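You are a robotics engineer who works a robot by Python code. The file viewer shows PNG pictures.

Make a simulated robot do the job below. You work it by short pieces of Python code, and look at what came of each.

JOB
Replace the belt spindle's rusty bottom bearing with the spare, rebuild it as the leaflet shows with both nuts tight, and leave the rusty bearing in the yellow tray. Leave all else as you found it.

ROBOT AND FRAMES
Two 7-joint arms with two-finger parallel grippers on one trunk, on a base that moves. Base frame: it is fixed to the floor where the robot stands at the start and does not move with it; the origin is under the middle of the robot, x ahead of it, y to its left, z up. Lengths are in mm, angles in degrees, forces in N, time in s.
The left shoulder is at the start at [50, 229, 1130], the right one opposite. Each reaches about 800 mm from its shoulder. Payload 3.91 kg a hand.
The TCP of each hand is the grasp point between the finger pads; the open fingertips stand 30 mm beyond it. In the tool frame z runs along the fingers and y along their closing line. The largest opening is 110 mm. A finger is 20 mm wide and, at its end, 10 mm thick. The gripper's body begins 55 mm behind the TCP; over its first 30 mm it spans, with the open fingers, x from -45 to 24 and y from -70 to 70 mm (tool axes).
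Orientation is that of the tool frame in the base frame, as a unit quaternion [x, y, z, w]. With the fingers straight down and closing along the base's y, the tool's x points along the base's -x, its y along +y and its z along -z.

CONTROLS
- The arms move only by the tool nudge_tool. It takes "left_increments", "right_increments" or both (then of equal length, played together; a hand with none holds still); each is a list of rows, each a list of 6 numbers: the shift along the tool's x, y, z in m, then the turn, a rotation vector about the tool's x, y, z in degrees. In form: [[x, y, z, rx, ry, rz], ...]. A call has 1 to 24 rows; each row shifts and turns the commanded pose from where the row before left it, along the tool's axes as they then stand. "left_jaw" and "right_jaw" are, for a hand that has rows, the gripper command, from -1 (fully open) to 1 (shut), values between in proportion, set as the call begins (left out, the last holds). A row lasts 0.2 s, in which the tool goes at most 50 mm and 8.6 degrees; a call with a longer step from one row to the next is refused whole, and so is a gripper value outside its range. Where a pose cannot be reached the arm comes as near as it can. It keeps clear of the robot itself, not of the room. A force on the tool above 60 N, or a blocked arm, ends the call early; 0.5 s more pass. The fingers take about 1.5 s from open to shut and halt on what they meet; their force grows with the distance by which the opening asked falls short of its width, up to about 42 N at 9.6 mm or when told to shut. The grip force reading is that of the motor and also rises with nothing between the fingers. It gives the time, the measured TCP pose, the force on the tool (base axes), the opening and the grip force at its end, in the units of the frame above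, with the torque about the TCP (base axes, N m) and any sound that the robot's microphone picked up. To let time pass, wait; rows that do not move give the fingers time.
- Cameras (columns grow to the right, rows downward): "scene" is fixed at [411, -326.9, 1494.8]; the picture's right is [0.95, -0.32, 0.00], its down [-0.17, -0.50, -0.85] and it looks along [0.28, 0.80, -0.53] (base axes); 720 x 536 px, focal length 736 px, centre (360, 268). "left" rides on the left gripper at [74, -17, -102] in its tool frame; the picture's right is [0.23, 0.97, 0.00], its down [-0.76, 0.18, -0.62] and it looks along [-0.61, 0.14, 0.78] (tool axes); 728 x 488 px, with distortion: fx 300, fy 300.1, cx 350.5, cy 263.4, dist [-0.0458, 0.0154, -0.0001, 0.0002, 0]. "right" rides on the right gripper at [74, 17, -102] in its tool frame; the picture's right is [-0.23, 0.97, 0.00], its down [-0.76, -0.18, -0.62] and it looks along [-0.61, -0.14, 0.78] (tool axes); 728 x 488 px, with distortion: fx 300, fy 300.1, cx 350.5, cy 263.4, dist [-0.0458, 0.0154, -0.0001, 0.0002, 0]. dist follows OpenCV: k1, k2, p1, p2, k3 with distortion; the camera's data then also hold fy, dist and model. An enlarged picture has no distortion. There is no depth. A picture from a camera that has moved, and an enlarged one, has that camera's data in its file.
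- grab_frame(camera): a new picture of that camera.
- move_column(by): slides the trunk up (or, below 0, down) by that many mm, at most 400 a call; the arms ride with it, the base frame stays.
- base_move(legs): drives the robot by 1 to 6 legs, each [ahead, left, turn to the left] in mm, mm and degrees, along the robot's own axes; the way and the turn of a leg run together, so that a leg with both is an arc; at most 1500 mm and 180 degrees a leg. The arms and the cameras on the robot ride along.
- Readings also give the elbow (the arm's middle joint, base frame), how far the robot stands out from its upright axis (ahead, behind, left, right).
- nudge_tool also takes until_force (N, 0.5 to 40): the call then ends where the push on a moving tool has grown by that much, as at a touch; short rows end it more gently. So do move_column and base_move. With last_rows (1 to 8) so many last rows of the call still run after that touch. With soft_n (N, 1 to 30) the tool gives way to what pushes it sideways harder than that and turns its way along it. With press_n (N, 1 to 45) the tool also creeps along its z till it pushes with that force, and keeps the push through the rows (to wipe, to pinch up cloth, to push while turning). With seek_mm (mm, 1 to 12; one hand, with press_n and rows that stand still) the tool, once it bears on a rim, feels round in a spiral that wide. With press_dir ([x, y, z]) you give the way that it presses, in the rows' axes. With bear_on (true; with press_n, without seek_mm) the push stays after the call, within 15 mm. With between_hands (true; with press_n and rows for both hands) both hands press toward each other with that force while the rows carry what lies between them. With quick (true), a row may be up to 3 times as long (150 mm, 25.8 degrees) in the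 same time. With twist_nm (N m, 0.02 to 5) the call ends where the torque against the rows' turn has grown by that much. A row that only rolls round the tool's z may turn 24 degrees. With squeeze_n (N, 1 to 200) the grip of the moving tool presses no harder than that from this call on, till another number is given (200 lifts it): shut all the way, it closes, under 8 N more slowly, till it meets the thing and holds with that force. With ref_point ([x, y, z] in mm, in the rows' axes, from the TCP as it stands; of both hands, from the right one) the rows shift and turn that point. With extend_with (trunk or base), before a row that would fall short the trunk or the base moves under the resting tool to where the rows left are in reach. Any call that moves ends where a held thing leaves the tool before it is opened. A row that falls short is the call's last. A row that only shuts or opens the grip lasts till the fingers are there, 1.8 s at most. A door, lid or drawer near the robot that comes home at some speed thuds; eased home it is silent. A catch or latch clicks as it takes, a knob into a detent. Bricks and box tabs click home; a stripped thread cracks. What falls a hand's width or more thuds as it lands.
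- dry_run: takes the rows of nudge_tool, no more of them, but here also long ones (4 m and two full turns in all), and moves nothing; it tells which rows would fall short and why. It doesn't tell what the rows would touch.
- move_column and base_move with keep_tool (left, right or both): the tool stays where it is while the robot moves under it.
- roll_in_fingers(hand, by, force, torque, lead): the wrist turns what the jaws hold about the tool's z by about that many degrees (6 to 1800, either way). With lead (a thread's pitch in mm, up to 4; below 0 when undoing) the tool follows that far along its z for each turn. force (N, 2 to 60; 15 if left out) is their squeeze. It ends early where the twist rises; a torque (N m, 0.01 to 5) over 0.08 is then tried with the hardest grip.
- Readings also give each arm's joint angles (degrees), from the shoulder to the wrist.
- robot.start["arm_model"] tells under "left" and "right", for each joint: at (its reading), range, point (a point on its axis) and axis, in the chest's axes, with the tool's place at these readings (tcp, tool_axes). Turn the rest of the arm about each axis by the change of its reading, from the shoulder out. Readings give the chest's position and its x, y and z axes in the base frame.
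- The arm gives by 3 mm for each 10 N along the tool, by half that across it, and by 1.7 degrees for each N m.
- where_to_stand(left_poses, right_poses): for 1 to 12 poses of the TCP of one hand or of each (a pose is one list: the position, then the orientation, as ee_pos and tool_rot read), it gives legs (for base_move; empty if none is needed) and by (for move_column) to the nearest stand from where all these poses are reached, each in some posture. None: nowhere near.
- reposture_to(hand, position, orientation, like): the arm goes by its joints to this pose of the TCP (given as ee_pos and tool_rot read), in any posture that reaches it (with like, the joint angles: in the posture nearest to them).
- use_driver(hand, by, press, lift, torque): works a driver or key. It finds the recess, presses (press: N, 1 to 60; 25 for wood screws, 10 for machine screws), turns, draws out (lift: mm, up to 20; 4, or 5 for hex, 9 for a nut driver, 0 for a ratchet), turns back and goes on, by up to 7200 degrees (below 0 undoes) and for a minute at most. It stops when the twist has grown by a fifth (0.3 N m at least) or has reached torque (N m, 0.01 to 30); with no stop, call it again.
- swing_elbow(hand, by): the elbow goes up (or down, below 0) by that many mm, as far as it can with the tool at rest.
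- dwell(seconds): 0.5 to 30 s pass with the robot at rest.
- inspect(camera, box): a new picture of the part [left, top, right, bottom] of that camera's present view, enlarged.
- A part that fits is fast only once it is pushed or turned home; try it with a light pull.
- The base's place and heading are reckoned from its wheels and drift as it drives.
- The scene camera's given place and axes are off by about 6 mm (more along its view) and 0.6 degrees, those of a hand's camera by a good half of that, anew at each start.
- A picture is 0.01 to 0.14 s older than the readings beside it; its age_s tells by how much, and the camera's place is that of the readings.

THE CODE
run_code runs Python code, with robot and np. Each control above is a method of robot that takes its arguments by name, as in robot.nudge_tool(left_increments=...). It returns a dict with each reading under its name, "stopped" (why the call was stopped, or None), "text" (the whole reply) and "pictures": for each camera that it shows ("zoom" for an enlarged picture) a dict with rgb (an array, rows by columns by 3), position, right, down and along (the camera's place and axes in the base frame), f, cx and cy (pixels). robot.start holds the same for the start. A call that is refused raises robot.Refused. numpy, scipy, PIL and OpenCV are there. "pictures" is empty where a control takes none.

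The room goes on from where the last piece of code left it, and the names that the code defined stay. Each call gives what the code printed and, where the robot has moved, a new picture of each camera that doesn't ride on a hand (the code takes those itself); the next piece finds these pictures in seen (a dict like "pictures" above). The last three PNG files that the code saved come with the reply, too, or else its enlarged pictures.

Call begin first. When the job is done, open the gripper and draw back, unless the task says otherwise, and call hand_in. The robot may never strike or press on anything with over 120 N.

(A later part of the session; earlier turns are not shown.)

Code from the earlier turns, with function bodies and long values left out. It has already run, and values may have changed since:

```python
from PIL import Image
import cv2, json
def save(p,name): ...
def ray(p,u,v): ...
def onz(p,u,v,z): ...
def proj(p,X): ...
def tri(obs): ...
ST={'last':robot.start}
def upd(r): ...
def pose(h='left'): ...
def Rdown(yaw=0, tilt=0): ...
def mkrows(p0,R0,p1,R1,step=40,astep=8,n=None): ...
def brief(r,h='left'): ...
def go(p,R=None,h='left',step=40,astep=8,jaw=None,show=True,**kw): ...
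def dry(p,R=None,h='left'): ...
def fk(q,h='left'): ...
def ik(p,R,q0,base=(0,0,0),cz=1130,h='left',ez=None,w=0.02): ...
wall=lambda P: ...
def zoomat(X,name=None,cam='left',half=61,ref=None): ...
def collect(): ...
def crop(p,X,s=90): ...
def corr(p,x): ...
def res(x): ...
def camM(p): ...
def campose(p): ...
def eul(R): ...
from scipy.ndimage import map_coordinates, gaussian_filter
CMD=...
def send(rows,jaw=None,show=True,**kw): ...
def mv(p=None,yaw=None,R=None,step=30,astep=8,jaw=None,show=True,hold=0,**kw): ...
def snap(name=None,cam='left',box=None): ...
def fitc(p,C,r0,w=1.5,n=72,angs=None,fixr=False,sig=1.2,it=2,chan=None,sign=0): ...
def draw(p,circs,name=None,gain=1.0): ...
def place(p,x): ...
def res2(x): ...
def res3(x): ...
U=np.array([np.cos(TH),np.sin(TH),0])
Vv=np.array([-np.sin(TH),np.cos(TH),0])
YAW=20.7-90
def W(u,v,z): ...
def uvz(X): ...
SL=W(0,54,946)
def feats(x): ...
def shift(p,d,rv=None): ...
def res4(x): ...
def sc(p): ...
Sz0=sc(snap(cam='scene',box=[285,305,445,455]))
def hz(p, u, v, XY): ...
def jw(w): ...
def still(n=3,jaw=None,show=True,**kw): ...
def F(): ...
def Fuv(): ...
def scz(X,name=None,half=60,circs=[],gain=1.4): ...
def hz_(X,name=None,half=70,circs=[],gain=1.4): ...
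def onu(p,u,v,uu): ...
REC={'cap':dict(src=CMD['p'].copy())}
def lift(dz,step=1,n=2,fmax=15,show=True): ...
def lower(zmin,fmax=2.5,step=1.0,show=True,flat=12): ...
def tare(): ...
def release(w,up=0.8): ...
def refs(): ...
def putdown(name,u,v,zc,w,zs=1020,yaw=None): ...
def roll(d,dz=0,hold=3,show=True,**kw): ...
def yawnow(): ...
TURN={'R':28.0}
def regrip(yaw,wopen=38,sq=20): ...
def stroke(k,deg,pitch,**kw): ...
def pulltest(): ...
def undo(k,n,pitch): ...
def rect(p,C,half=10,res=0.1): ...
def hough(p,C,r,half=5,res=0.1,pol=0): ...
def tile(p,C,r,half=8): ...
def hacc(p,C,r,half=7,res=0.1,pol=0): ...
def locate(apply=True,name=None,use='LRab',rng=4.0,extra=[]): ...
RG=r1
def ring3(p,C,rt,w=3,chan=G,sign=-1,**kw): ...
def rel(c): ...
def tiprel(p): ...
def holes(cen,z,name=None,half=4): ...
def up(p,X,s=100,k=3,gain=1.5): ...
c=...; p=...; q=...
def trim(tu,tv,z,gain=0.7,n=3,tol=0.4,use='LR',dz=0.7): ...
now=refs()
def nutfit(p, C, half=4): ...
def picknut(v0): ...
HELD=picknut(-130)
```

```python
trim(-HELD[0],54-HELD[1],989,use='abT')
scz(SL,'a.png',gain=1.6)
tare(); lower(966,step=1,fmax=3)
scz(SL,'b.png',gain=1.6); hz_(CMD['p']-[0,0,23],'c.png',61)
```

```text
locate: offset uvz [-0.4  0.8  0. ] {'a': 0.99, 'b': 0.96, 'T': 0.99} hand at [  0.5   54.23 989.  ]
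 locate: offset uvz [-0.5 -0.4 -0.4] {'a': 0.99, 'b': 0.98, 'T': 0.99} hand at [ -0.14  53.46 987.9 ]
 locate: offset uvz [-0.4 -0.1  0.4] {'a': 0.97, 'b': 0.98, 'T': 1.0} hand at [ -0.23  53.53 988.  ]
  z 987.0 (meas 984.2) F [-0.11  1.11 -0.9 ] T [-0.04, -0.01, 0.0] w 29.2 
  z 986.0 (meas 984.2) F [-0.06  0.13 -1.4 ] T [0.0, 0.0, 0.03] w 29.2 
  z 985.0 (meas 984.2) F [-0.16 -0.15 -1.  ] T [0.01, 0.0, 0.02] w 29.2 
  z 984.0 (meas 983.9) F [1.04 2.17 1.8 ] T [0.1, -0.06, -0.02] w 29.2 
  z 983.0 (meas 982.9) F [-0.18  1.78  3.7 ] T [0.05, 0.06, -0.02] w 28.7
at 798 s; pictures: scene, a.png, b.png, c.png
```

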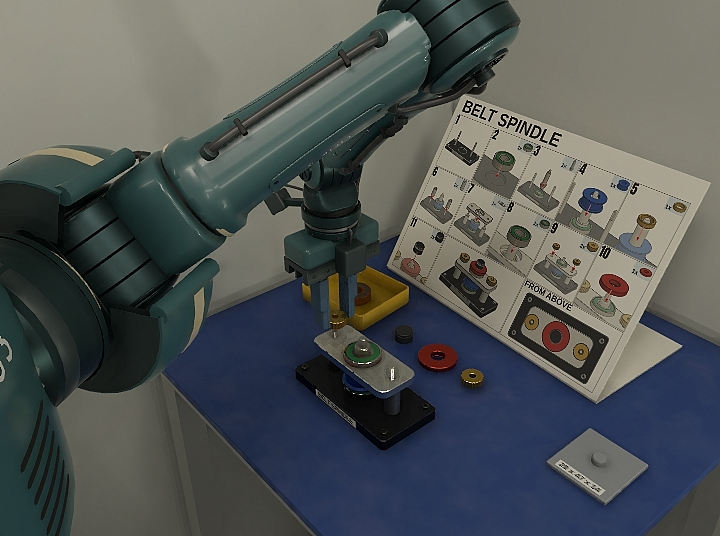

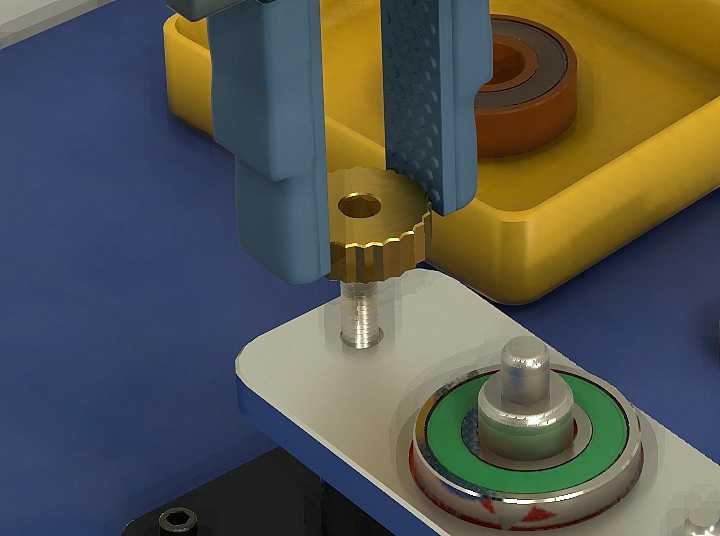

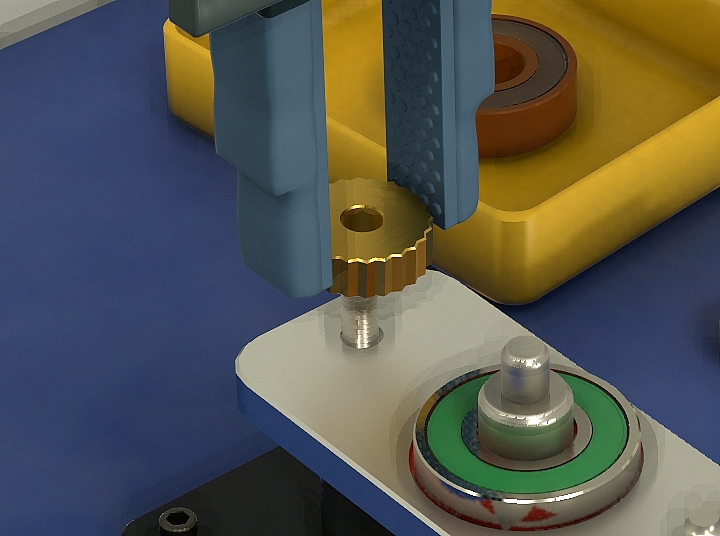

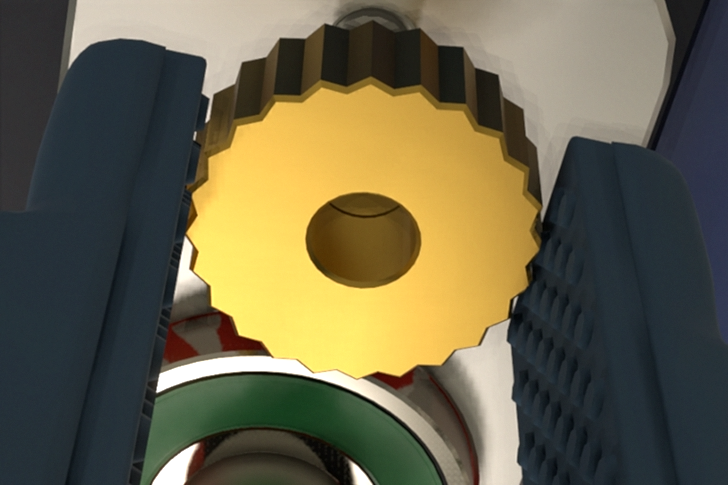

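```python
mv(CMD['p']+[0,0,1]+0.7*Vv,hold=3)
lower(966,step=1,fmax=4)
scz(SL,'b.png',gain=1.6); hz_(CMD['p']-[0,0,23],'c.png',61)
```

```text
t 799.0 stop None p [622.3, 404.8, 982.9] eul [  0.3   0.  -69.1] F [-0.7, 0.6, -0.4] T [0.02, 0.01, 0.01] w 28.7 g 23.6
    cmd [621.76 404.34 984.  ] meas-cmd [ 0.54  0.46 -1.1 ] 
  z 983.0 (meas 981.7) F [-0.04  1.3  -0.5 ] T [0.03, -0.02, -0.01] w 28.7 
  z 982.0 (meas 979.0) F [ 0.68 -0.47 -0.8 ] T [0.02, 0.01, -0.04] w 28.7 
  z 981.0 (meas 978.9) F [-0.06  0.13 -1.1 ] T [-0.01, -0.01, -0.01] w 28.7 
  z 980.0 (meas 978.8) F [-2.6   2.16 -0.4 ] T [0.04, 0.07, -0.04] w 28.7 
  z 979.0 (meas 977.6) F [-0.46  0.49  0.  ] T [0.04, 0.04, 0.01] w 28.7 
  z 978.0 (meas 977.4) F [-0.56  0.21 -0.7 ] T [0.0, 0.02, 0.01] w 28.7 
  z 977.0 (meas 975.4) F [-0.04  1.3  -1.  ] T [0.03, 0.01, 0.05] w 28.7 
  z 976.0 (meas 974.4) F [0.63 3.08 0.2 ] T [0.08, -0.04, -0.01] w 28.7 
  z 975.0 (meas 974.3) F [-0.58  3.   -0.9 ] T [0.07, 0.03, -0.01] w 28.7 
  z 974.0 (meas 972.8) F [-1.02  3.81  0.  ] T [0.09, 0.09, 0.0] w 28.7 
  z 973.0 (meas 971.0) F [-0.52  3.72 -0.2 ] T [0.12, 0.02, 0.0] w 28.7 
  z 972.0 (meas 971.0) F [-1.19  4.19  2.3 ] T [0.13, 0.03, 0.05] w 28.7 
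  z 971.0 (meas 971.0) F [-1.    3.58  4.  ] T [0.06, 0.07, 0.01] w 28.7 
  z 970.0 (meas 971.0) F [-2.    2.36  7.8 ] T [0.02, 0.06, 0.02] w 28.7
at 812 s; pictures: scene, b.png, c.png
```

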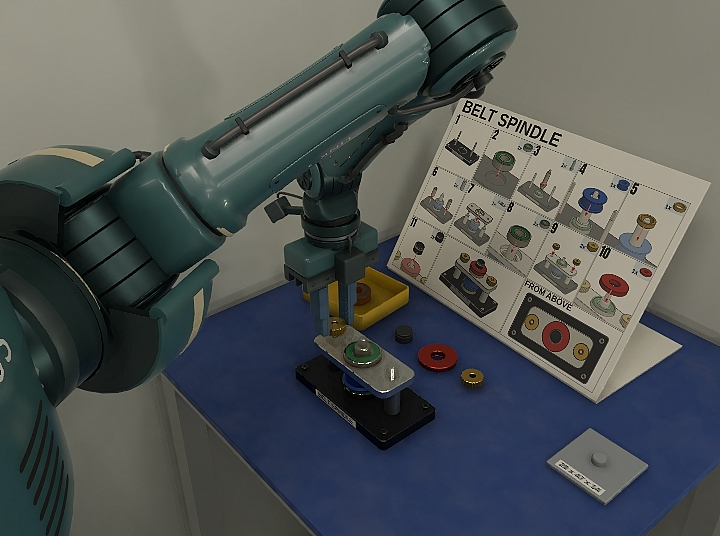

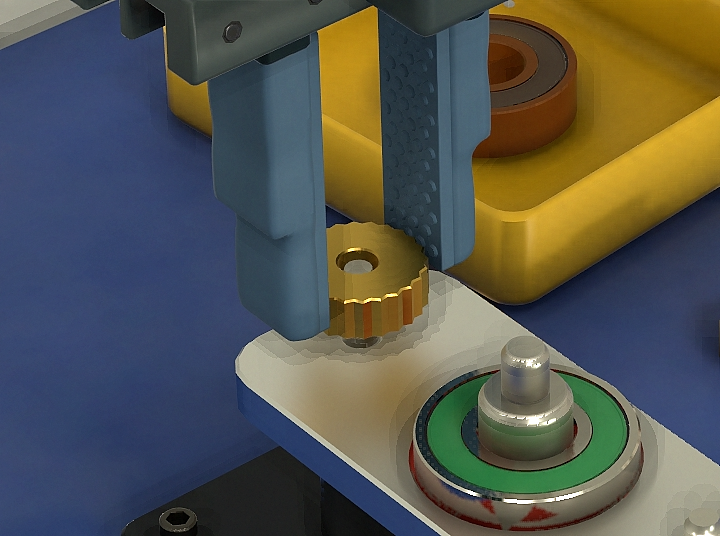

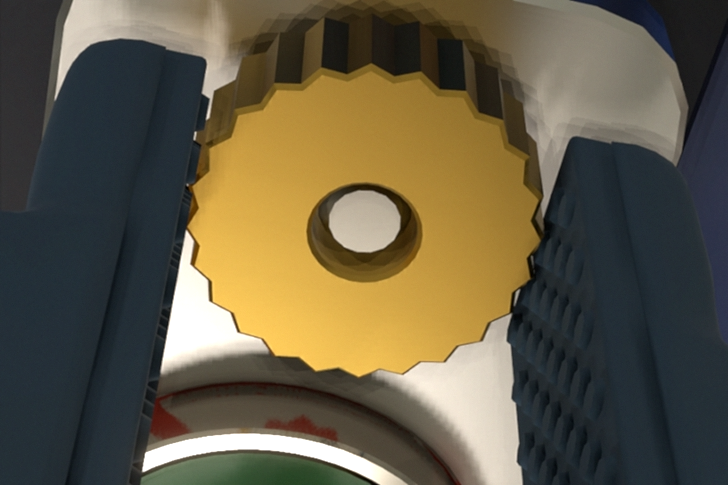

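```python
mv(CMD['p']+[0,0,1.3]+0.7*Vv-0.2*U,hold=3)
roll(-55); roll(-55)
TURN['L']=0
def tight(k,deg,pitch=1.25,seg=45,tmax=0.2):
    done=0
    while done<deg-1e-6:
        d=min(seg,deg-done); r=roll(d,dz=pitch*d/360); done+=d; TURN[k]+=d
        if r['left_ft_torque'][2]>tmax or r['stopped']: print('TORQUE'); return True
    return False
tight('L',180)
print('pull',pulltest())
scz(SL,'b.png',gain=1.6); hz_(CMD['p']-[0,0,23],'c.png',61)
```

```text
t 812.5 stop None p [621.9, 405.4, 971.0] eul [  0.3   0.  -69.1] F [-2.7, 0.6, 4.6] T [0.06, 0.1, 0.02] w 28.7 g 23.6
    cmd [621.32 404.92 971.3 ] meas-cmd [ 0.58  0.48 -0.3 ] 
  yaw cmd -14.3 meas -14.4 z 971.3 F [ 0.44  0.05 -1.4 ] T [0.0, 0.01, -0.23] w 29.1 
  yaw cmd 40.7 meas 41.1 z 971.3 F [ 1.53 -0.47  0.4 ] T [-0.01, -0.01, -0.02] w 28.8 
  yaw cmd -4.3 meas -3.9 z 971.1 F [ 2.18 -1.57  0.1 ] T [-0.01, -0.04, 0.03] w 28.8 
  yaw cmd -49.3 meas -49.0 z 971.0 F [ 0.61 -3.76  3.4 ] T [-0.12, 0.01, 0.01] w 28.8 
  yaw cmd -94.3 meas -93.8 z 970.8 F [ 0.06 -3.23  2.8 ] T [-0.04, 0.05, 0.04] w 28.8 
  yaw cmd -139.3 meas -139.0 z 970.7 F [-1.73 -3.73  3.7 ] T [-0.07, 0.02, 0.01] w 28.8 
pull (False, 1)
at 823 s; pictures: scene, b.png, c.png
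```

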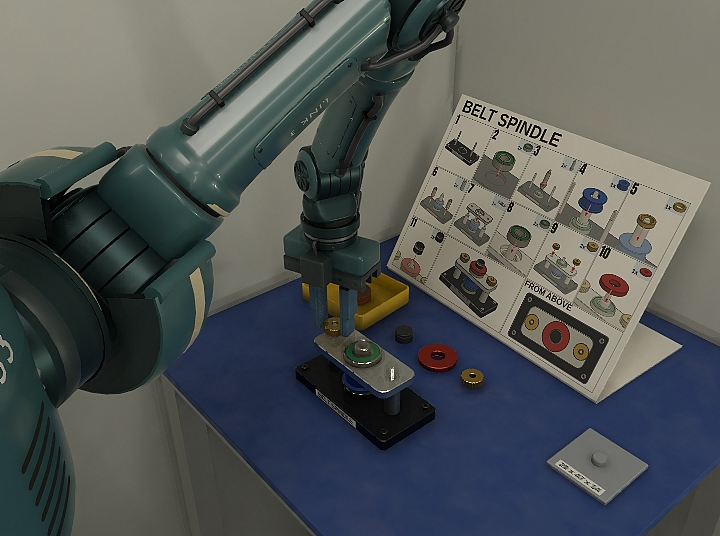

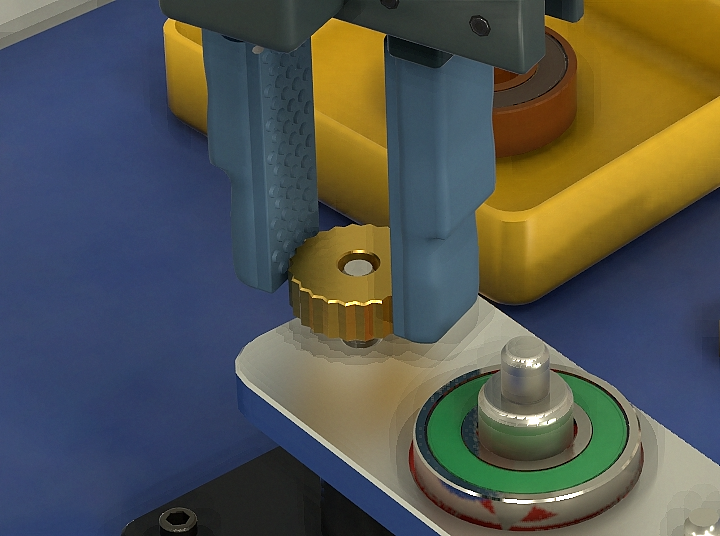

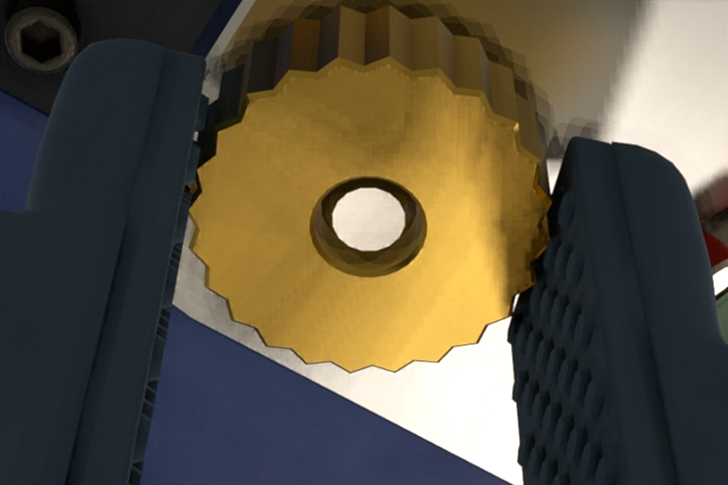

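```python
mv(CMD['p']-0.4*Vv+[0,0,0.5],hold=2,show=False)
for i in range(9):
    regrip(40.7,sq=25)
    if tight('L',180,seg=90 if TURN['L']<1000 else 15,tmax=0.15): break
print(TURN)
scz(SL,'b.png',gain=1.6); hz_(CMD['p']-[0,0,23],'c.png',61)
```

```text
regrip w 28.8 F [ 2.1   2.73 -0.1 ]
  yaw cmd -49.3 meas -49.0 z 970.9 F [-0.3  -1.06  0.3 ] T [-0.03, -0.01, -0.05] w 28.8 
  yaw cmd -139.3 meas -139.3 z 970.5 F [-1.01  0.17  0.5 ] T [-0.02, 0.01, -0.03] w 28.8 
 regrip w 28.8 F [ 0.06  0.73 -1.1 ]
  yaw cmd -49.3 meas -49.5 z 970.2 F [0.4  0.49 2.2 ] T [-0.03, 0.02, 0.04] w 28.8 
  yaw cmd -139.3 meas -139.0 z 969.9 F [-0.62 -1.37  3.5 ] T [0.0, 0.04, 0.02] w 28.8 
 regrip w 28.8 F [ 0.49 -0.4   0.  ]
  yaw cmd -49.3 meas -49.4 z 969.6 F [ 0.81 -0.41  3.5 ] T [0.02, 0.04, 0.06] w 28.8 
  yaw cmd -139.3 meas -139.1 z 969.3 F [ 0.06 -0.13  0.4 ] T [0.02, -0.01, 0.03] w 28.8 
 regrip w 28.9 F [-0.88  0.22 -0.4 ]
  yaw cmd -49.3 meas -49.0 z 969.0 F [-0.36 -0.4   0.2 ] T [-0.02, -0.01, -0.01] w 28.9 
  yaw cmd -139.3 meas -139.3 z 968.7 F [-1.99  0.96 -0.5 ] T [0.0, -0.02, 0.05] w 28.9 
 regrip w 28.8 F [-0.37  0.14  0.5 ]
  yaw cmd -49.3 meas -49.0 z 968.4 F [ 0.25 -0.2  -0.3 ] T [0.08, 0.01, -0.03] w 28.8 
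  yaw cmd -139.3 meas -139.3 z 968.0 F [1.37 0.23 2.7 ] T [-0.02, 0.04, 0.02] w 28.8 
 regrip w 28.7 F [ 2.81 -1.06 -0.4 ]
  yaw cmd 25.7 meas 25.7 z 968.0 F [-1.   -2.08  3.1 ] T [0.05, 0.01, 0.01] w 28.7 
  yaw cmd 10.7 meas 11.1 z 967.9 F [ 1.1  -1.06  2.  ] T [-0.01, 0.01, 0.06] w 28.7 
  yaw cmd -4.3 meas -4.2 z 967.9 F [ 0.71 -0.38  2.7 ] T [-0.03, -0.01, 0.03] w 28.7 
  yaw cmd -19.3 meas -19.5 z 967.8 F [ 0.96 -0.58  2.7 ] T [-0.05, -0.01, 0.04] w 28.7 
  yaw cmd -34.3 meas -34.2 z 967.8 F [-0.43  0.27  0.5 ] T [-0.01, -0.04, -0.02] w 28.7 
  yaw cmd -49.3 meas -49.3 z 967.7 F [-0.49  0.4   3.3 ] T [0.01, 0.01, 0.0] w 28.7 
  yaw cmd -64.3 meas -64.3 z 967.7 F [ 0.09 -0.04  3.4 ] T [-0.01, -0.02, 0.0] w 28.7 
  yaw cmd -79.3 meas -79.4 z 967.6 F [ 0.85 -0.86  3.5 ] T [-0.07, -0.01, 0.02] w 28.7 
  yaw cmd -94.3 meas -94.5 z 967.6 F [ 0.74 -0.6   3.9 ] T [0.01, -0.03, 0.04] w 28.7 
  yaw cmd -109.3 meas -109.5 z 967.5 F [ 0.63 -0.88  3.2 ] T [0.0, -0.09, -0.02] w 28.7 
  yaw cmd -124.3 meas -124.2 z 967.5 F [1.16 0.52 3.6 ] T [-0.03, -0.03, 0.01] w 28.7 
  yaw cmd -139.3 meas -139.1 z 967.4 F [0.44 1.44 3.6 ] T [-0.08, -0.04, 0.03] w 28.7 
 regrip w 28.8 F [ 0.13  0.06 -0.2 ]
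  yaw cmd 25.7 meas 25.7 z 967.4 F [ 0.14 -0.48 -0.6 ] T [0.04, 0.01, 0.03] w 28.8 
  yaw cmd 10.7 meas 10.7 z 967.3 F [ 0.86 -0.54 -0.5 ] T [0.01, 0.01, 0.03] w 28.8 
  yaw cmd -4.3 meas -4.0 z 967.3 F [-0.79 -1.52  0.4 ] T [-0.01, 0.0, 0.02] w 28.8 
  yaw cmd -19.3 meas -19.2 z 967.2 F [-2.81 -2.36  0.3 ] T [-0.02, -0.05, 0.02] w 28.8 
  yaw cmd -34.3 meas -34.2 z 967.2 F [-2.59 -2.33  0.4 ] T [0.01, -0.02, 0.03] w 28.8 
  yaw cmd -49.3 meas -49.0 z 967.1 F [-0.48 -0.14  0.  ] T [0.01, -0.01, 0.0] w 28.8 
  yaw cmd -64.3 meas -64.2 z 967.1 F [-0.67 -0.07 -0.1 ] T [-0.01, -0.02, -0.02] w 28.8 
  yaw cmd -79.3 meas -79.3 z 967.0 F [-0.19  0.07  0.  ] T [0.02, -0.03, -0.05] w 28.8 
  yaw cmd -94.3 meas -94.5 z 967.0 F [-1.67 -2.15  0.  ] T [-0.03, -0.05, 0.0] w 28.8 
  yaw cmd -109.3 meas -109.2 z 966.9 F [0.11 0.28 2.5 ] T [-0.09, -0.02, 0.04] w 28.8 
  yaw cmd -124.3 meas -124.6 z 966.9 F [-0.4  -0.49  2.9 ] T [-0.07, 0.02, 0.03] w 28.8 
  yaw cmd -139.3 meas -139.1 z 966.8 F [-1.03 -2.71  3.4 ] T [0.01, 0.01, 0.08] w 28.8 
 regrip w 29.1 F [-1.18  1.41  0.  ]
  yaw cmd 25.7 meas 26.0 z 966.7 F [-1.15  0.65 -0.7 ] T [0.02, -0.04, 0.02] w 29.1 
  yaw cmd 10.7 meas 11.0 z 966.7 F [-0.27  0.42  0.3 ] T [0.0, -0.02, 0.02] w 29.1 
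  yaw cmd -4.3 meas -3.9 z 966.6 F [0.37 1.25 0.7 ] T [0.01, -0.01, 0.14] w 29.1 
  yaw cmd -19.3 meas -19.0 z 966.6 F [-1.64 -2.37 -0.1 ] T [0.03, -0.04, 0.19] w 29.1 
TORQUE
{'R': 1550.0, 'L': 1500}
at 910 s; pictures: scene, b.png, c.png
```

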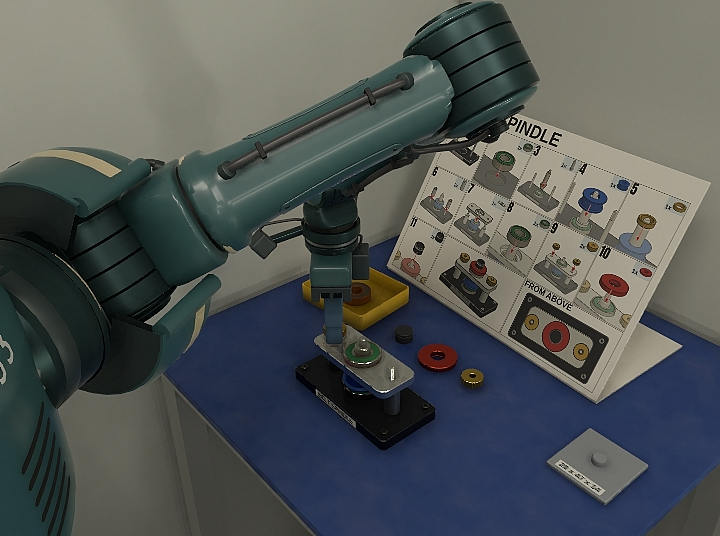

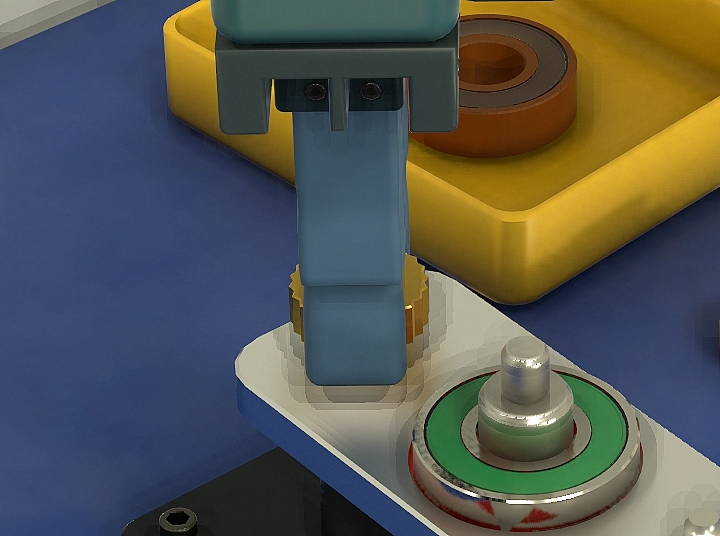

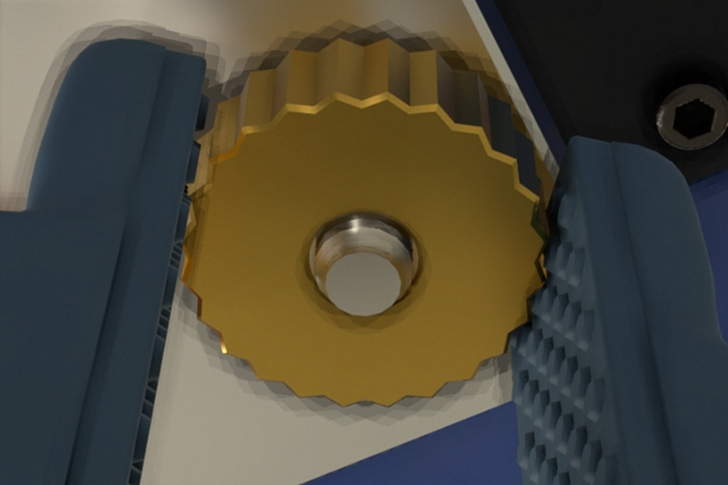

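```python
still(4,jaw=jw(40),show=False); roll(-(YAW-yawnow()))
locate(use='LabT'); trim(0,54,966.5,use='LabT',dz=0,n=2)
def knurl(S,name=None):
    p=hz_(S,None,61); c,s_=hough(p,S,2.85,4); c=c-[0,0,2.5]
    im,g=rect(p,c,18,0.1); y=cv2.GaussianBlur(im.astype(np.float32)@np.array([0.6,0.4,-1],np.float32),(0,0),1)
    a0=yawnow()-20.7
    A=np.radians(np.arange(a0-50,a0+50,0.5)); rs=np.arange(12.5,16,0.05); R_=[]
    for a in A:
        pr=map_coordinates(y,[180+10*rs*np.sin(a),180+10*rs*np.cos(a)],order=1); R_.append(rs[np.argmin(np.gradient(pr))])
    R_=np.array(R_); R_=R_-np.polyval(np.polyfit(A,R_,2),A); z=np.mean(R_*np.exp(1j*24*A))
    if name: save(p,name)
    return round(float(np.degrees(np.angle(z))/24),1),round(float(abs(z)),2)
roll(-40); still(8,jaw=1,squeeze_n=200); print(knurl(SL))
for i in range(14):
    r=roll(2); print('      knurl',knurl(SL),r.get('sound',''))
    if r['left_ft_torque'][2]>0.6: break
print(r['text']); knurl(SL,'a.png')
```

```text
yaw cmd -69.3 meas -69.2 z 966.6 F [ 0.23 -0.52  0.1 ] T [-0.01, 0.01, 0.02] w 39.9 
 locate: offset uvz [ 0.6 -0.1 -2.5] {'L': 1.0, 'a': 1.0, 'b': 0.97, 'T': -0.04} hand at [  0.17  54.43 964.09]
 locate: offset uvz [-0.1  0.2 -0.1] {'L': 0.98, 'a': 0.96, 'b': 0.95, 'T': 0.33} hand at [ -0.05  54.33 966.4 ]
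  yaw cmd -29.3 meas -29.2 z 966.4 F [0.23 0.34 0.  ] T [0.0, -0.02, 0.02] w 39.9 
t 916.7 stop None p [621.8, 404.6, 965.1] eul [  0.    0.  -29.2] F [0.5, -0.1, -0.2] T [0.02, 0.0, 0.02] w 28.8 g 42.1
    cmd [621.89 404.5  966.4 ] meas-cmd [-0.09  0.1  -1.3 ] 
(-4.6, 0.14)
  yaw cmd -31.3 meas -30.9 z 966.4 F [-0.11 -0.28  0.8 ] T [0.01, 0.01, 0.16] w 28.8 
      knurl (-6.3, 0.15) 
  yaw cmd -33.3 meas -32.9 z 966.4 F [-0.12 -0.6   3.4 ] T [-0.03, 0.02, 0.21] w 28.8 
      knurl (6.4, 0.15) 
  yaw cmd -35.3 meas -34.9 z 966.4 F [ 3.27 -1.24  2.3 ] T [-0.03, -0.01, 0.19] w 28.8 
      knurl (4.5, 0.14) 
  yaw cmd -37.3 meas -36.8 z 966.4 F [ 0.3  -0.33  3.5 ] T [-0.01, 0.0, 0.15] w 28.8 
      knurl (2.5, 0.15) 
  yaw cmd -39.3 meas -38.8 z 966.4 F [ 2.05 -2.49  2.7 ] T [-0.04, -0.02, 0.19] w 28.8 
      knurl (0.8, 0.15) 
  yaw cmd -41.3 meas -40.9 z 966.4 F [ 0.81 -0.41  2.1 ] T [-0.05, 0.0, 0.18] w 28.8 
      knurl (-1.4, 0.15) 
  yaw cmd -43.3 meas -42.7 z 966.4 F [ 1.25 -1.22  2.8 ] T [-0.05, -0.04, 0.15] w 28.8 
      knurl (-2.9, 0.15) 
  yaw cmd -45.3 meas -44.9 z 966.4 F [-0.06  0.13 -0.9 ] T [0.01, -0.04, 0.21] w 28.8 
      knurl (-3.4, 0.16) 
  yaw cmd -47.3 meas -46.8 z 966.4 F [0.97 0.59 3.2 ] T [-0.02, 0.03, 0.15] w 28.7 
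      knurl (-3.8, 0.15) 
  yaw cmd -49.3 meas -48.9 z 966.4 F [2.09 1.56 2.1 ] T [-0.03, 0.02, 0.15] w 28.6 
      knurl (-4.3, 0.15) 
  yaw cmd -51.3 meas -50.7 z 966.4 F [1.79 2.75 1.8 ] T [0.02, -0.02, 0.14] w 28.6 
      knurl (-4.3, 0.15) 
  yaw cmd -53.3 meas -52.7 z 966.4 F [1.44 1.27 2.8 ] T [0.12, -0.05, 0.17] w 28.7 
      knurl (-4.4, 0.15) 
  yaw cmd -55.3 meas -54.5 z 966.4 F [2.82 0.96 2.2 ] T [0.05, -0.04, 0.15] w 28.6 
      knurl (-4.6, 0.15) 
  yaw cmd -57.3 meas -56.7 z 966.4 F [ 0.94  0.5  -0.2 ] T [0.0, 0.01, 0.19] w 28.6 
      knurl (-5.8, 0.16) 
t: 929.3
left_ee_pos: [620.6, 404.9, 964.4]
left_tool_rot: [0.475, 0.88, 0.001, 0.0]
left_ft_force: [0.7, 0.8, -0.2]
left_mean force: [0.73, 0.12, 0.05]
left_ft_torque: [0.0, 0.01, 0.19]
left_gripper_width: 28.6
left_grip_force: 42.2
left_joint angles: [120.7, 31.1, 104.7, 121.4, 80.8, 50.7, 18.1]
left_elbow: [661.4, 170.6, 1339.3]
right_ee_pos: [259.0, -385.1, 1111.7]
right_tool_rot: [0.348, 0.937, -0.002, -0.004]
right_ft_force: [0.0, 0.5, -0.4]
right_mean force: [-0.19, 0.14, -0.08]
right_ft_torque: [0.01, 0.02, 0.02]
right_gripper_width: 110.0
right_grip_force: 0.1
right_joint angles: [93.0, 72.0, -74.6, 129.2, -77.4, 103.8, -121.1]
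right_elbow: [-22.8, -458.2, 1226.8]
left joints allow a turn about the tool's z of: [240.0, -150.0]
trunk travel left (down, up): [-436.0, 67.0]
robot x, y, heading: [192.6, 41.1, -40.4]
stands out: [378.0, 295.0, 616.0, 582.0]
chest position: [191.9, 41.3, 1215.4]
chest axes: [[0.7588, -0.6514, 0.0], [0.6514, 0.7588, 0.0], [0.0, 0.0, 1.0]]
at 929 s; pictures: scene, a.png
```

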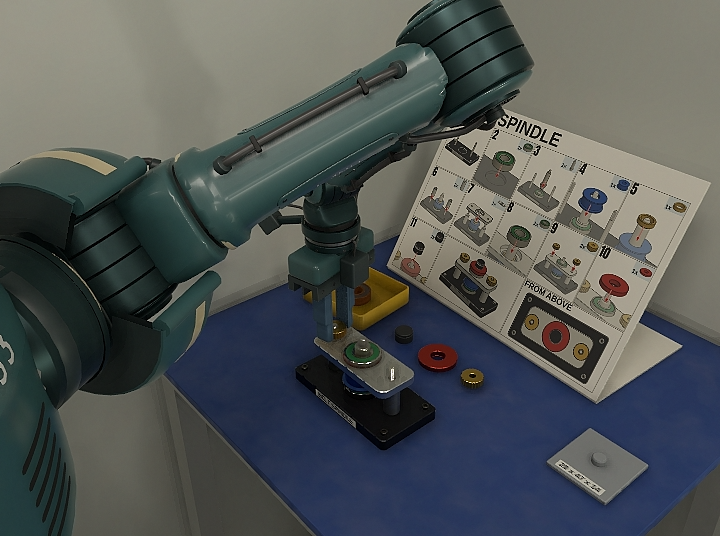

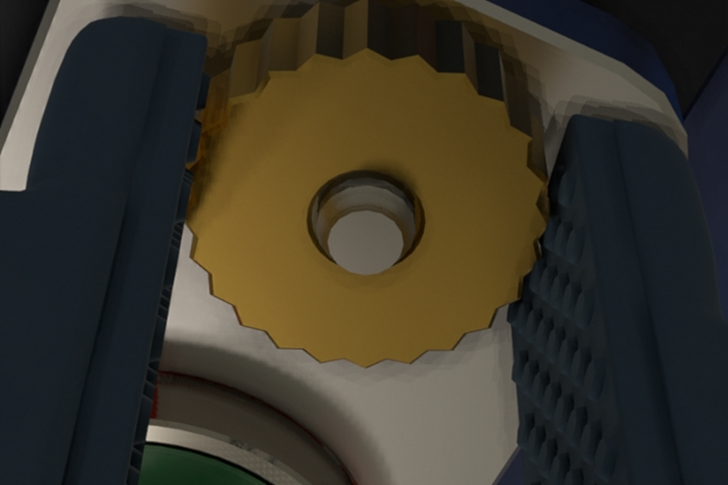

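```python
for i in range(20):
    r=roll(3,hold=4); print('      knurl',knurl(SL),[l for l in r['text'].split('\n') if 'sound' in l])
    if r['left_ft_torque'][2]>0.6: break
knurl(SL,'a.png'); scz(SL,'b.png',gain=1.6)
```

```text
yaw cmd -60.3 meas -59.7 z 966.4 F [ 0.1  -0.57 -0.9 ] T [-0.01, -0.02, 0.14] w 28.6 
      knurl (6.8, 0.15) []
  yaw cmd -63.3 meas -62.8 z 966.4 F [-0.77 -0.35  0.1 ] T [0.01, 0.03, 0.14] w 28.6 
      knurl (3.8, 0.15) []
  yaw cmd -66.3 meas -65.8 z 966.4 F [ 0.32 -0.01  3.5 ] T [0.02, -0.02, 0.17] w 28.6 
      knurl (0.7, 0.15) []
  yaw cmd -69.3 meas -68.8 z 966.4 F [ 2.01 -1.19  2.3 ] T [-0.01, 0.04, 0.23] w 28.6 
      knurl (-1.8, 0.15) []
  yaw cmd -72.3 meas -71.6 z 966.4 F [0.67 0.07 2.3 ] T [-0.04, 0.01, 0.17] w 28.6 
      knurl (-4.1, 0.15) []
  yaw cmd -75.3 meas -74.6 z 966.4 F [ 0.51 -0.62  3.7 ] T [-0.01, 0.05, 0.19] w 28.6 
      knurl (-7.3, 0.15) []
  yaw cmd -78.3 meas -77.8 z 966.4 F [0.76 0.03 2.5 ] T [0.02, -0.02, 0.19] w 28.6 
      knurl (4.6, 0.15) []
  yaw cmd -81.3 meas -81.1 z 966.4 F [0.51 0.77 2.7 ] T [0.02, 0.03, 0.16] w 28.6 
      knurl (1.8, 0.15) []
  yaw cmd -84.3 meas -83.8 z 966.4 F [ 1.1 -0.2  2.8] T [-0.02, 0.02, 0.19] w 28.6 
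      knurl (-1.0, 0.15) []
  yaw cmd -87.3 meas -86.8 z 966.4 F [-0.23 -0.34  3.  ] T [-0.02, -0.06, 0.21] w 28.6 
      knurl (-3.8, 0.15) []
  yaw cmd -90.3 meas -89.7 z 966.4 F [-0.56  0.21 -0.4 ] T [-0.02, 0.0, 0.24] w 28.6 
      knurl (-6.3, 0.15) []
  yaw cmd -93.3 meas -92.8 z 966.4 F [ 1.07  2.27 -0.3 ] T [0.01, -0.07, 0.16] w 28.6 
      knurl (5.7, 0.15) []
  yaw cmd -96.3 meas -95.8 z 966.4 F [ 1.36  0.77 -0.5 ] T [0.05, -0.02, 0.2] w 28.6 
      knurl (3.4, 0.14) []
  yaw cmd -99.3 meas -98.8 z 966.4 F [-0.28  0.11  0.  ] T [0.02, -0.01, 0.19] w 28.6 
      knurl (0.3, 0.15) []
  yaw cmd -102.3 meas -101.6 z 966.4 F [-0.21  0.29  0.  ] T [-0.03, 0.0, 0.21] w 28.6 
      knurl (-2.6, 0.15) []
  yaw cmd -105.3 meas -105.0 z 966.4 F [1.9  1.63 0.6 ] T [0.05, -0.01, 0.17] w 28.6 
      knurl (-5.5, 0.15) []
  yaw cmd -108.3 meas -107.7 z 966.4 F [-1.76  1.84 -0.5 ] T [-0.03, 0.01, 0.23] w 28.6 
      knurl (6.9, 0.15) []
  yaw cmd -111.3 meas -110.6 z 966.4 F [-2.38  3.04  0.1 ] T [-0.01, -0.04, 0.23] w 28.6 
      knurl (4.2, 0.14) []
  yaw cmd -114.3 meas -113.4 z 966.4 F [-1.53  2.18  0.7 ] T [0.0, 0.03, 0.26] w 28.6 
      knurl (1.5, 0.14) []
  yaw cmd -117.3 meas -116.8 z 966.4 F [-0.17  0.39  1.7 ] T [0.03, 0.01, 0.24] w 28.6 
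      knurl (-1.5, 0.15) []
at 952 s; pictures: scene, a.png, b.png
```

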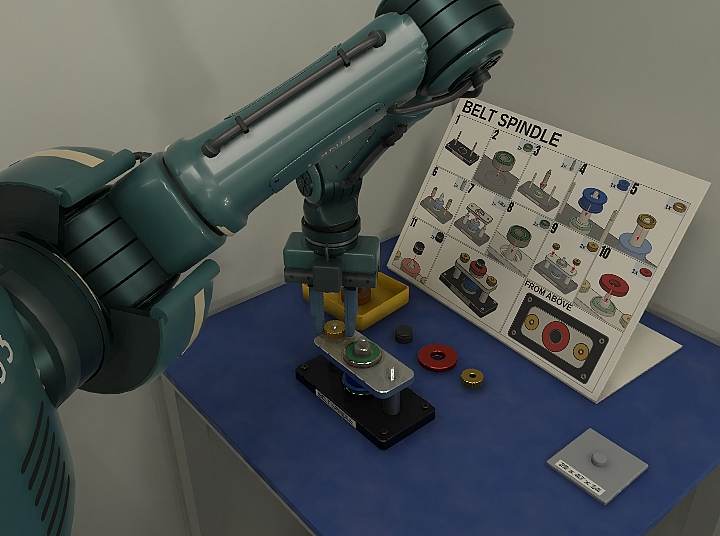

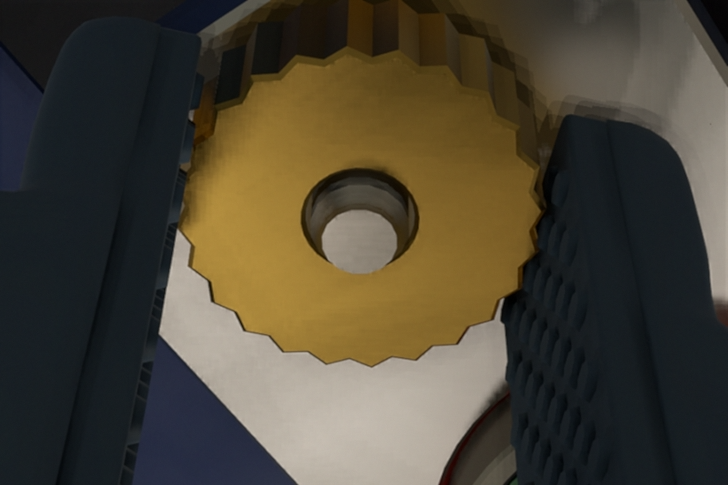

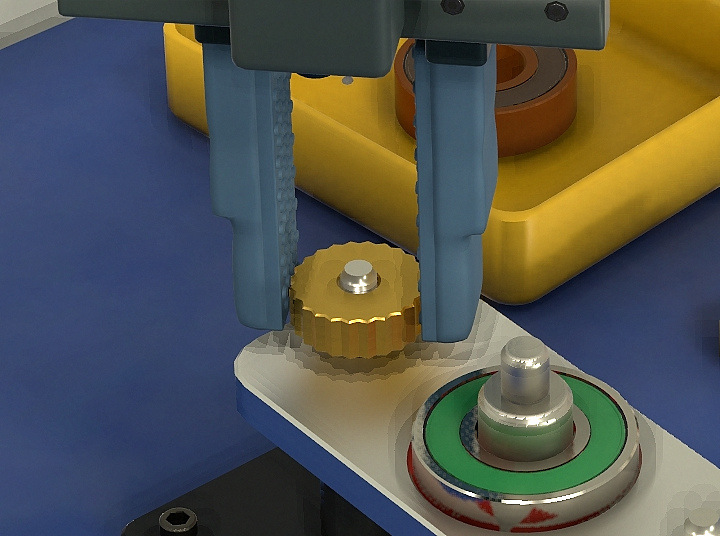

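```python
KNOWN=set(ST['last'].keys()); print(sorted(KNOWN))
print(knurl(SL)); roll(-1); still(4,jaw=jw(40),show=False); print(knurl(SL))
now=sc(snap(cam='scene',box=[285,305,445,455]))
def nutz(p,S):
    # height of the nut's top face from its near top edge and far outline
    A=np.r_[np.arange(-170,-90,2),np.arange(20,90,2)]
    c,r_,q=fitc(p,S-[0,0,2.7],14.2,w=1.5,angs=np.arange(0,100,1.5),chan=[0.6,0.4,-1],sign=-1,fixr=True)
    return uvz(hz(p,*proj(p,c)[0],S))
a_=up(Sz0,SL-[0,0,6],60,6,1.5); b_=up(now,SL-[0,0,6],60,6,1.5)
im=np.hstack([a_,b_])
for y in range(0,720,60): im[y,::6]=(0,255,255)
Image.fromarray(im).save('a.png')
```

```text
['chest axes', 'chest position', "left joints allow a turn about the tool's z of", 'left_ee_pos', 'left_elbow', 'left_ft_force', 'left_ft_torque', 'left_grip_force', 'left_gripper_width', 'left_joint angles', 'left_mean force', 'left_tool_rot', 'pictures', 'right_ee_pos', 'right_elbow', 'right_ft_force', 'right_ft_torque', 'right_grip_force', 'right_gripper_width', 'right_joint angles', 'right_mean force', 'right_tool_rot', 'robot x, y, heading', 'stands out', 'stopped', 't', 'text', 'trunk travel left (down, up)']
(-1.5, 0.15)
  yaw cmd -116.3 meas -116.7 z 966.4 F [-0.22  0.83  2.2 ] T [-0.01, 0.0, -0.06] w 28.6 
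(-1.4, 0.15)
at 954 s; pictures: scene, a.png
```

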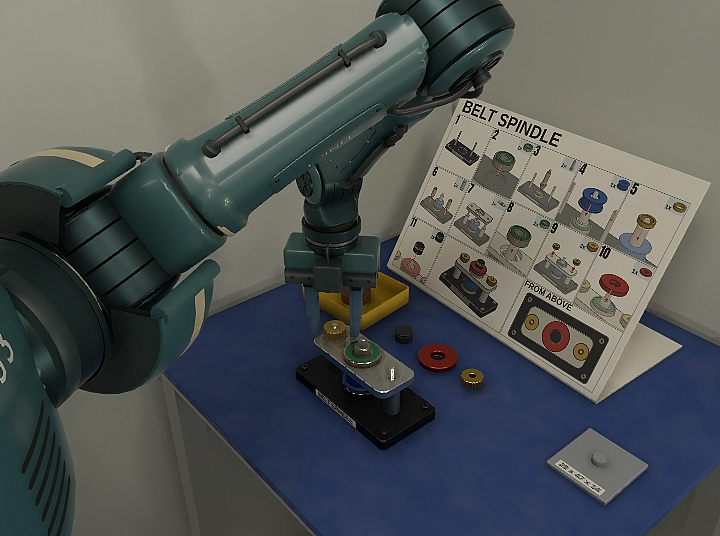

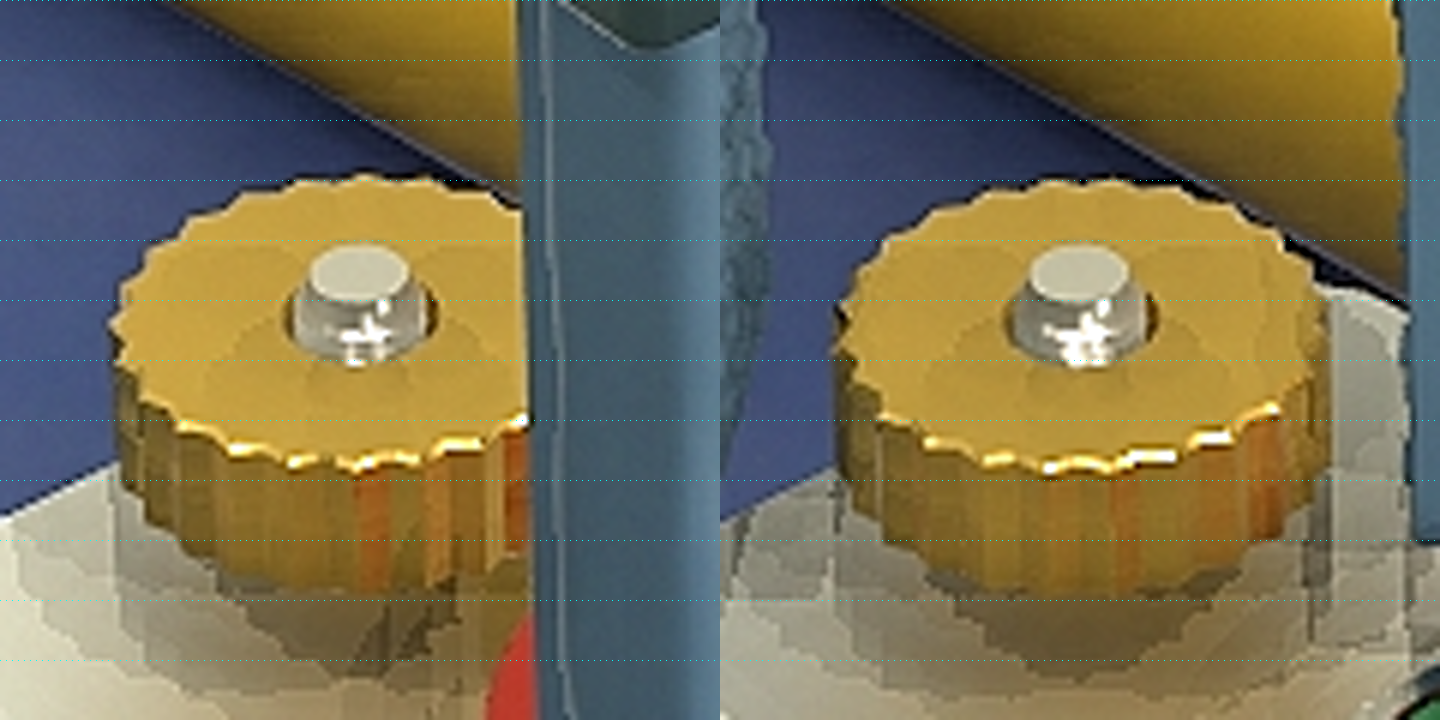

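```python
_send=send
def send(rows,jaw=None,show=True,**kw):
    r=_send(rows,jaw,show,**kw)
    ex={k:r[k] for k in r if k not in KNOWN}
    if ex: print('   EXTRA',ex)
    return r
roll(-(-30-yawnow())); still(8,jaw=1,squeeze_n=200); print(knurl(SL))
for i in range(12):
    r=roll(4,hold=4); print('      knurl',knurl(SL))
    if r['left_ft_torque'][2]>0.35: break
```

```text
yaw cmd -30.0 meas -29.9 z 966.4 F [-0.6   0.12  0.7 ] T [0.0, 0.0, -0.01] w 40.4 
t 957.5 stop None p [620.8, 405.2, 964.0] eul [  0.1  -0.1 -29.9] F [-0.6, 0.3, 0.0] T [-0.01, -0.03, 0.01] w 28.3 g 41.9
    cmd [621.89 404.5  966.4 ] meas-cmd [-1.09  0.7  -2.4 ] 
(-1.8, 0.15)
  yaw cmd -34.0 meas -33.6 z 966.4 F [ 0.08 -0.35  0.3 ] T [0.0, 0.01, 0.21] w 28.7 
      knurl (-2.3, 0.14)
  yaw cmd -38.0 meas -37.6 z 966.4 F [ 1.02  1.   -0.5 ] T [-0.17, 0.07, 0.1] w 28.5 
      knurl (-2.6, 0.14)
  yaw cmd -42.0 meas -41.5 z 966.4 F [ 0.22 -0.83  0.1 ] T [0.02, -0.02, 0.15] w 28.6 
      knurl (-2.8, 0.14)
  yaw cmd -46.0 meas -45.5 z 966.4 F [ 0.08  0.5  -0.1 ] T [0.0, -0.03, 0.24] w 28.6 
      knurl (-3.6, 0.15)
  yaw cmd -50.0 meas -49.3 z 966.4 F [ 1.99  1.6  -1.  ] T [-0.06, 0.01, 0.23] w 28.4 
      knurl (-5.2, 0.15)
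  yaw cmd -54.0 meas -53.5 z 966.4 F [ 2.46  2.28 -0.6 ] T [0.03, -0.03, 0.21] w 28.7 
      knurl (6.7, 0.14)
  yaw cmd -58.0 meas -57.6 z 966.4 F [ 0.34 -0.23 -0.2 ] T [-0.01, 0.01, 0.16] w 28.7 
      knurl (4.2, 0.14)
  yaw cmd -62.0 meas -61.2 z 966.4 F [1.6  0.57 1.  ] T [0.04, -0.03, 0.27] w 28.8 
      knurl (1.5, 0.15)
  yaw cmd -66.0 meas -65.5 z 966.4 F [ 0.51 -0.62  0.2 ] T [-0.03, -0.02, 0.2] w 28.7 
      knurl (0.6, 0.16)
  yaw cmd -70.0 meas -69.5 z 966.4 F [-1.02 -0.15 -3.4 ] T [0.02, 0.03, 0.17] w 28.7 
      knurl (0.1, 0.15)
  yaw cmd -74.0 meas -73.4 z 966.4 F [-0.65 -1.15  0.2 ] T [-0.01, -0.02, 0.15] w 28.7 
      knurl (-0.3, 0.14)
  yaw cmd -78.0 meas -77.7 z 966.4 F [-0.89 -0.09  0.  ] T [0.0, 0.02, 0.11] w 28.6 
      knurl (-0.1, 0.15)
at 971 s; pictures: scene, 1517_zoom.png, 1520_zoom.png, 1523_zoom.png
```

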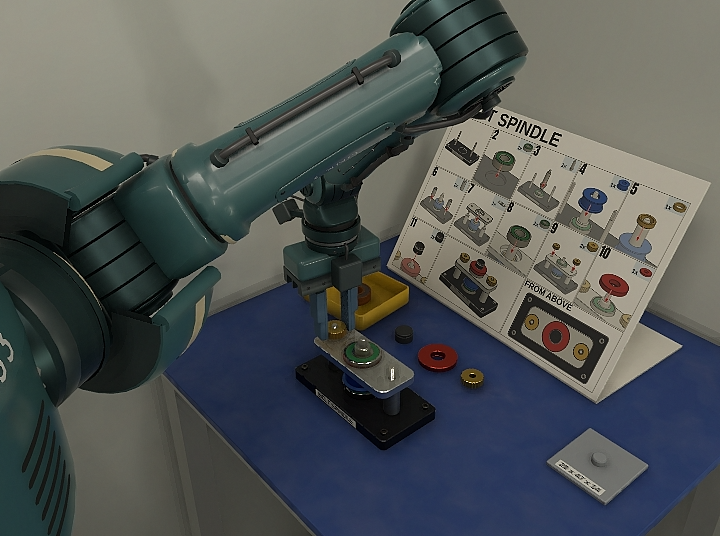

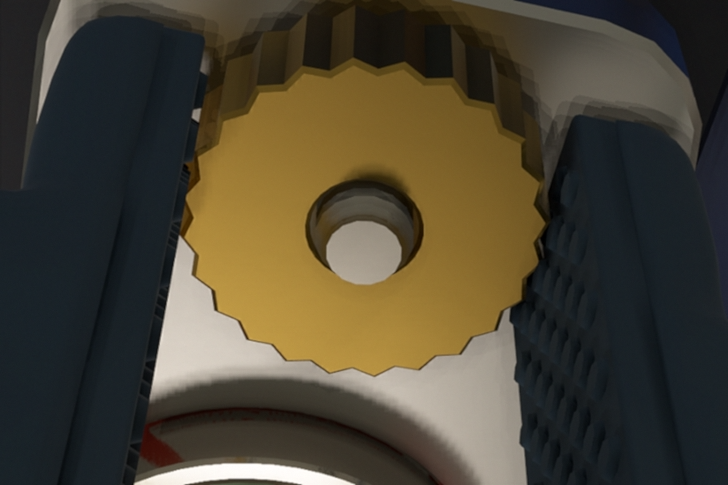

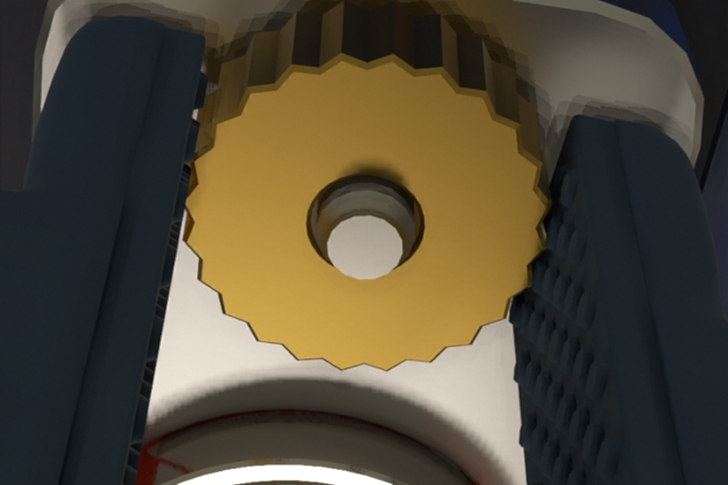

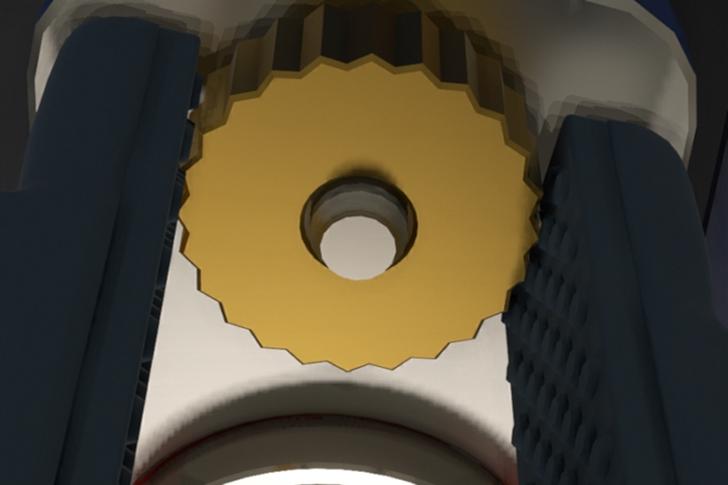

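```python
roll(-1); still(4,jaw=jw(46),show=False); roll(-(YAW-yawnow()))
mv(CMD['p']+[0,0,30],step=8,show=False); mv(W(0,20,1010),step=15,hold=2,show=False); locate()
HELD=picknut(-73)
mv(np.r_[CMD['p'][:2],1015],step=15,show=False); mv(W(0,-54,1015),step=20,show=False); mv(W(-HELD[0],-54-HELD[1],997),step=5,hold=2)
snap('b.png'); locate(use='Tcd',name='c.png',apply=False)
```

```text
yaw cmd -77.0 meas -77.1 z 966.4 F [ 1.14  1.6  -0.3 ] T [0.02, -0.02, -0.21] w 28.6 
  yaw cmd -69.3 meas -69.1 z 966.4 F [-0.19  0.07 -0.3 ] T [0.0, -0.01, -0.06] w 45.4 
 locate: offset uvz [ 0.4  0.9 -1.4] {'L': 0.88, 'R': 0.96, 'a': 0.97, 'b': 0.95} hand at [   0.4   20.9 1008.6]
[124.4 -73.7 877.7] 13.775000000000018 1.1564723278101128
rel [ -0.5   0.8 -28. ] 13.650000000000016 1.306771044747789
rel [  0.4  -0.3 -23. ] 13.650000000000016 1.3027124060161064
t 985.6 stop None p [781.9, 328.8, 899.1] eul [ -0.   -0.2 -69.2] F [0.8, 0.3, -0.7] T [-0.02, 0.04, 0.0] w 28.6 g 22.3
    cmd [782.81 329.29 900.7 ] meas-cmd [-0.91 -0.49 -1.6 ] 
  z 904.7 F [ 0.22  0.02 -0.6 ] T [-0.02, -0.01, 0.01] w 28.6 
  z 908.7 F [ 0.09 -0.04  0.3 ] T [-0.02, 0.0, 0.01] w 28.6 
held [ -0.4  -0.2 -23. ] 13.700000000000017 1.2855918910711308
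t 992.6 stop None p [662.3, 303.7, 995.8] eul [ -0.1  -0.1 -69.2] F [0.1, 0.6, -0.7] T [0.02, 0.01, 0.03] w 28.6 g 23.1
    cmd [660.53 303.51 997.  ] meas-cmd [ 1.77  0.19 -1.2 ] 
 locate: offset uvz [1.3 1.2 0.7] {'c': 0.99, 'd': -0.02, 'T': 0.98} hand at [  1.7 -52.6 997.7]
at 993 s; pictures: scene, a.png, b.png, c.png
```

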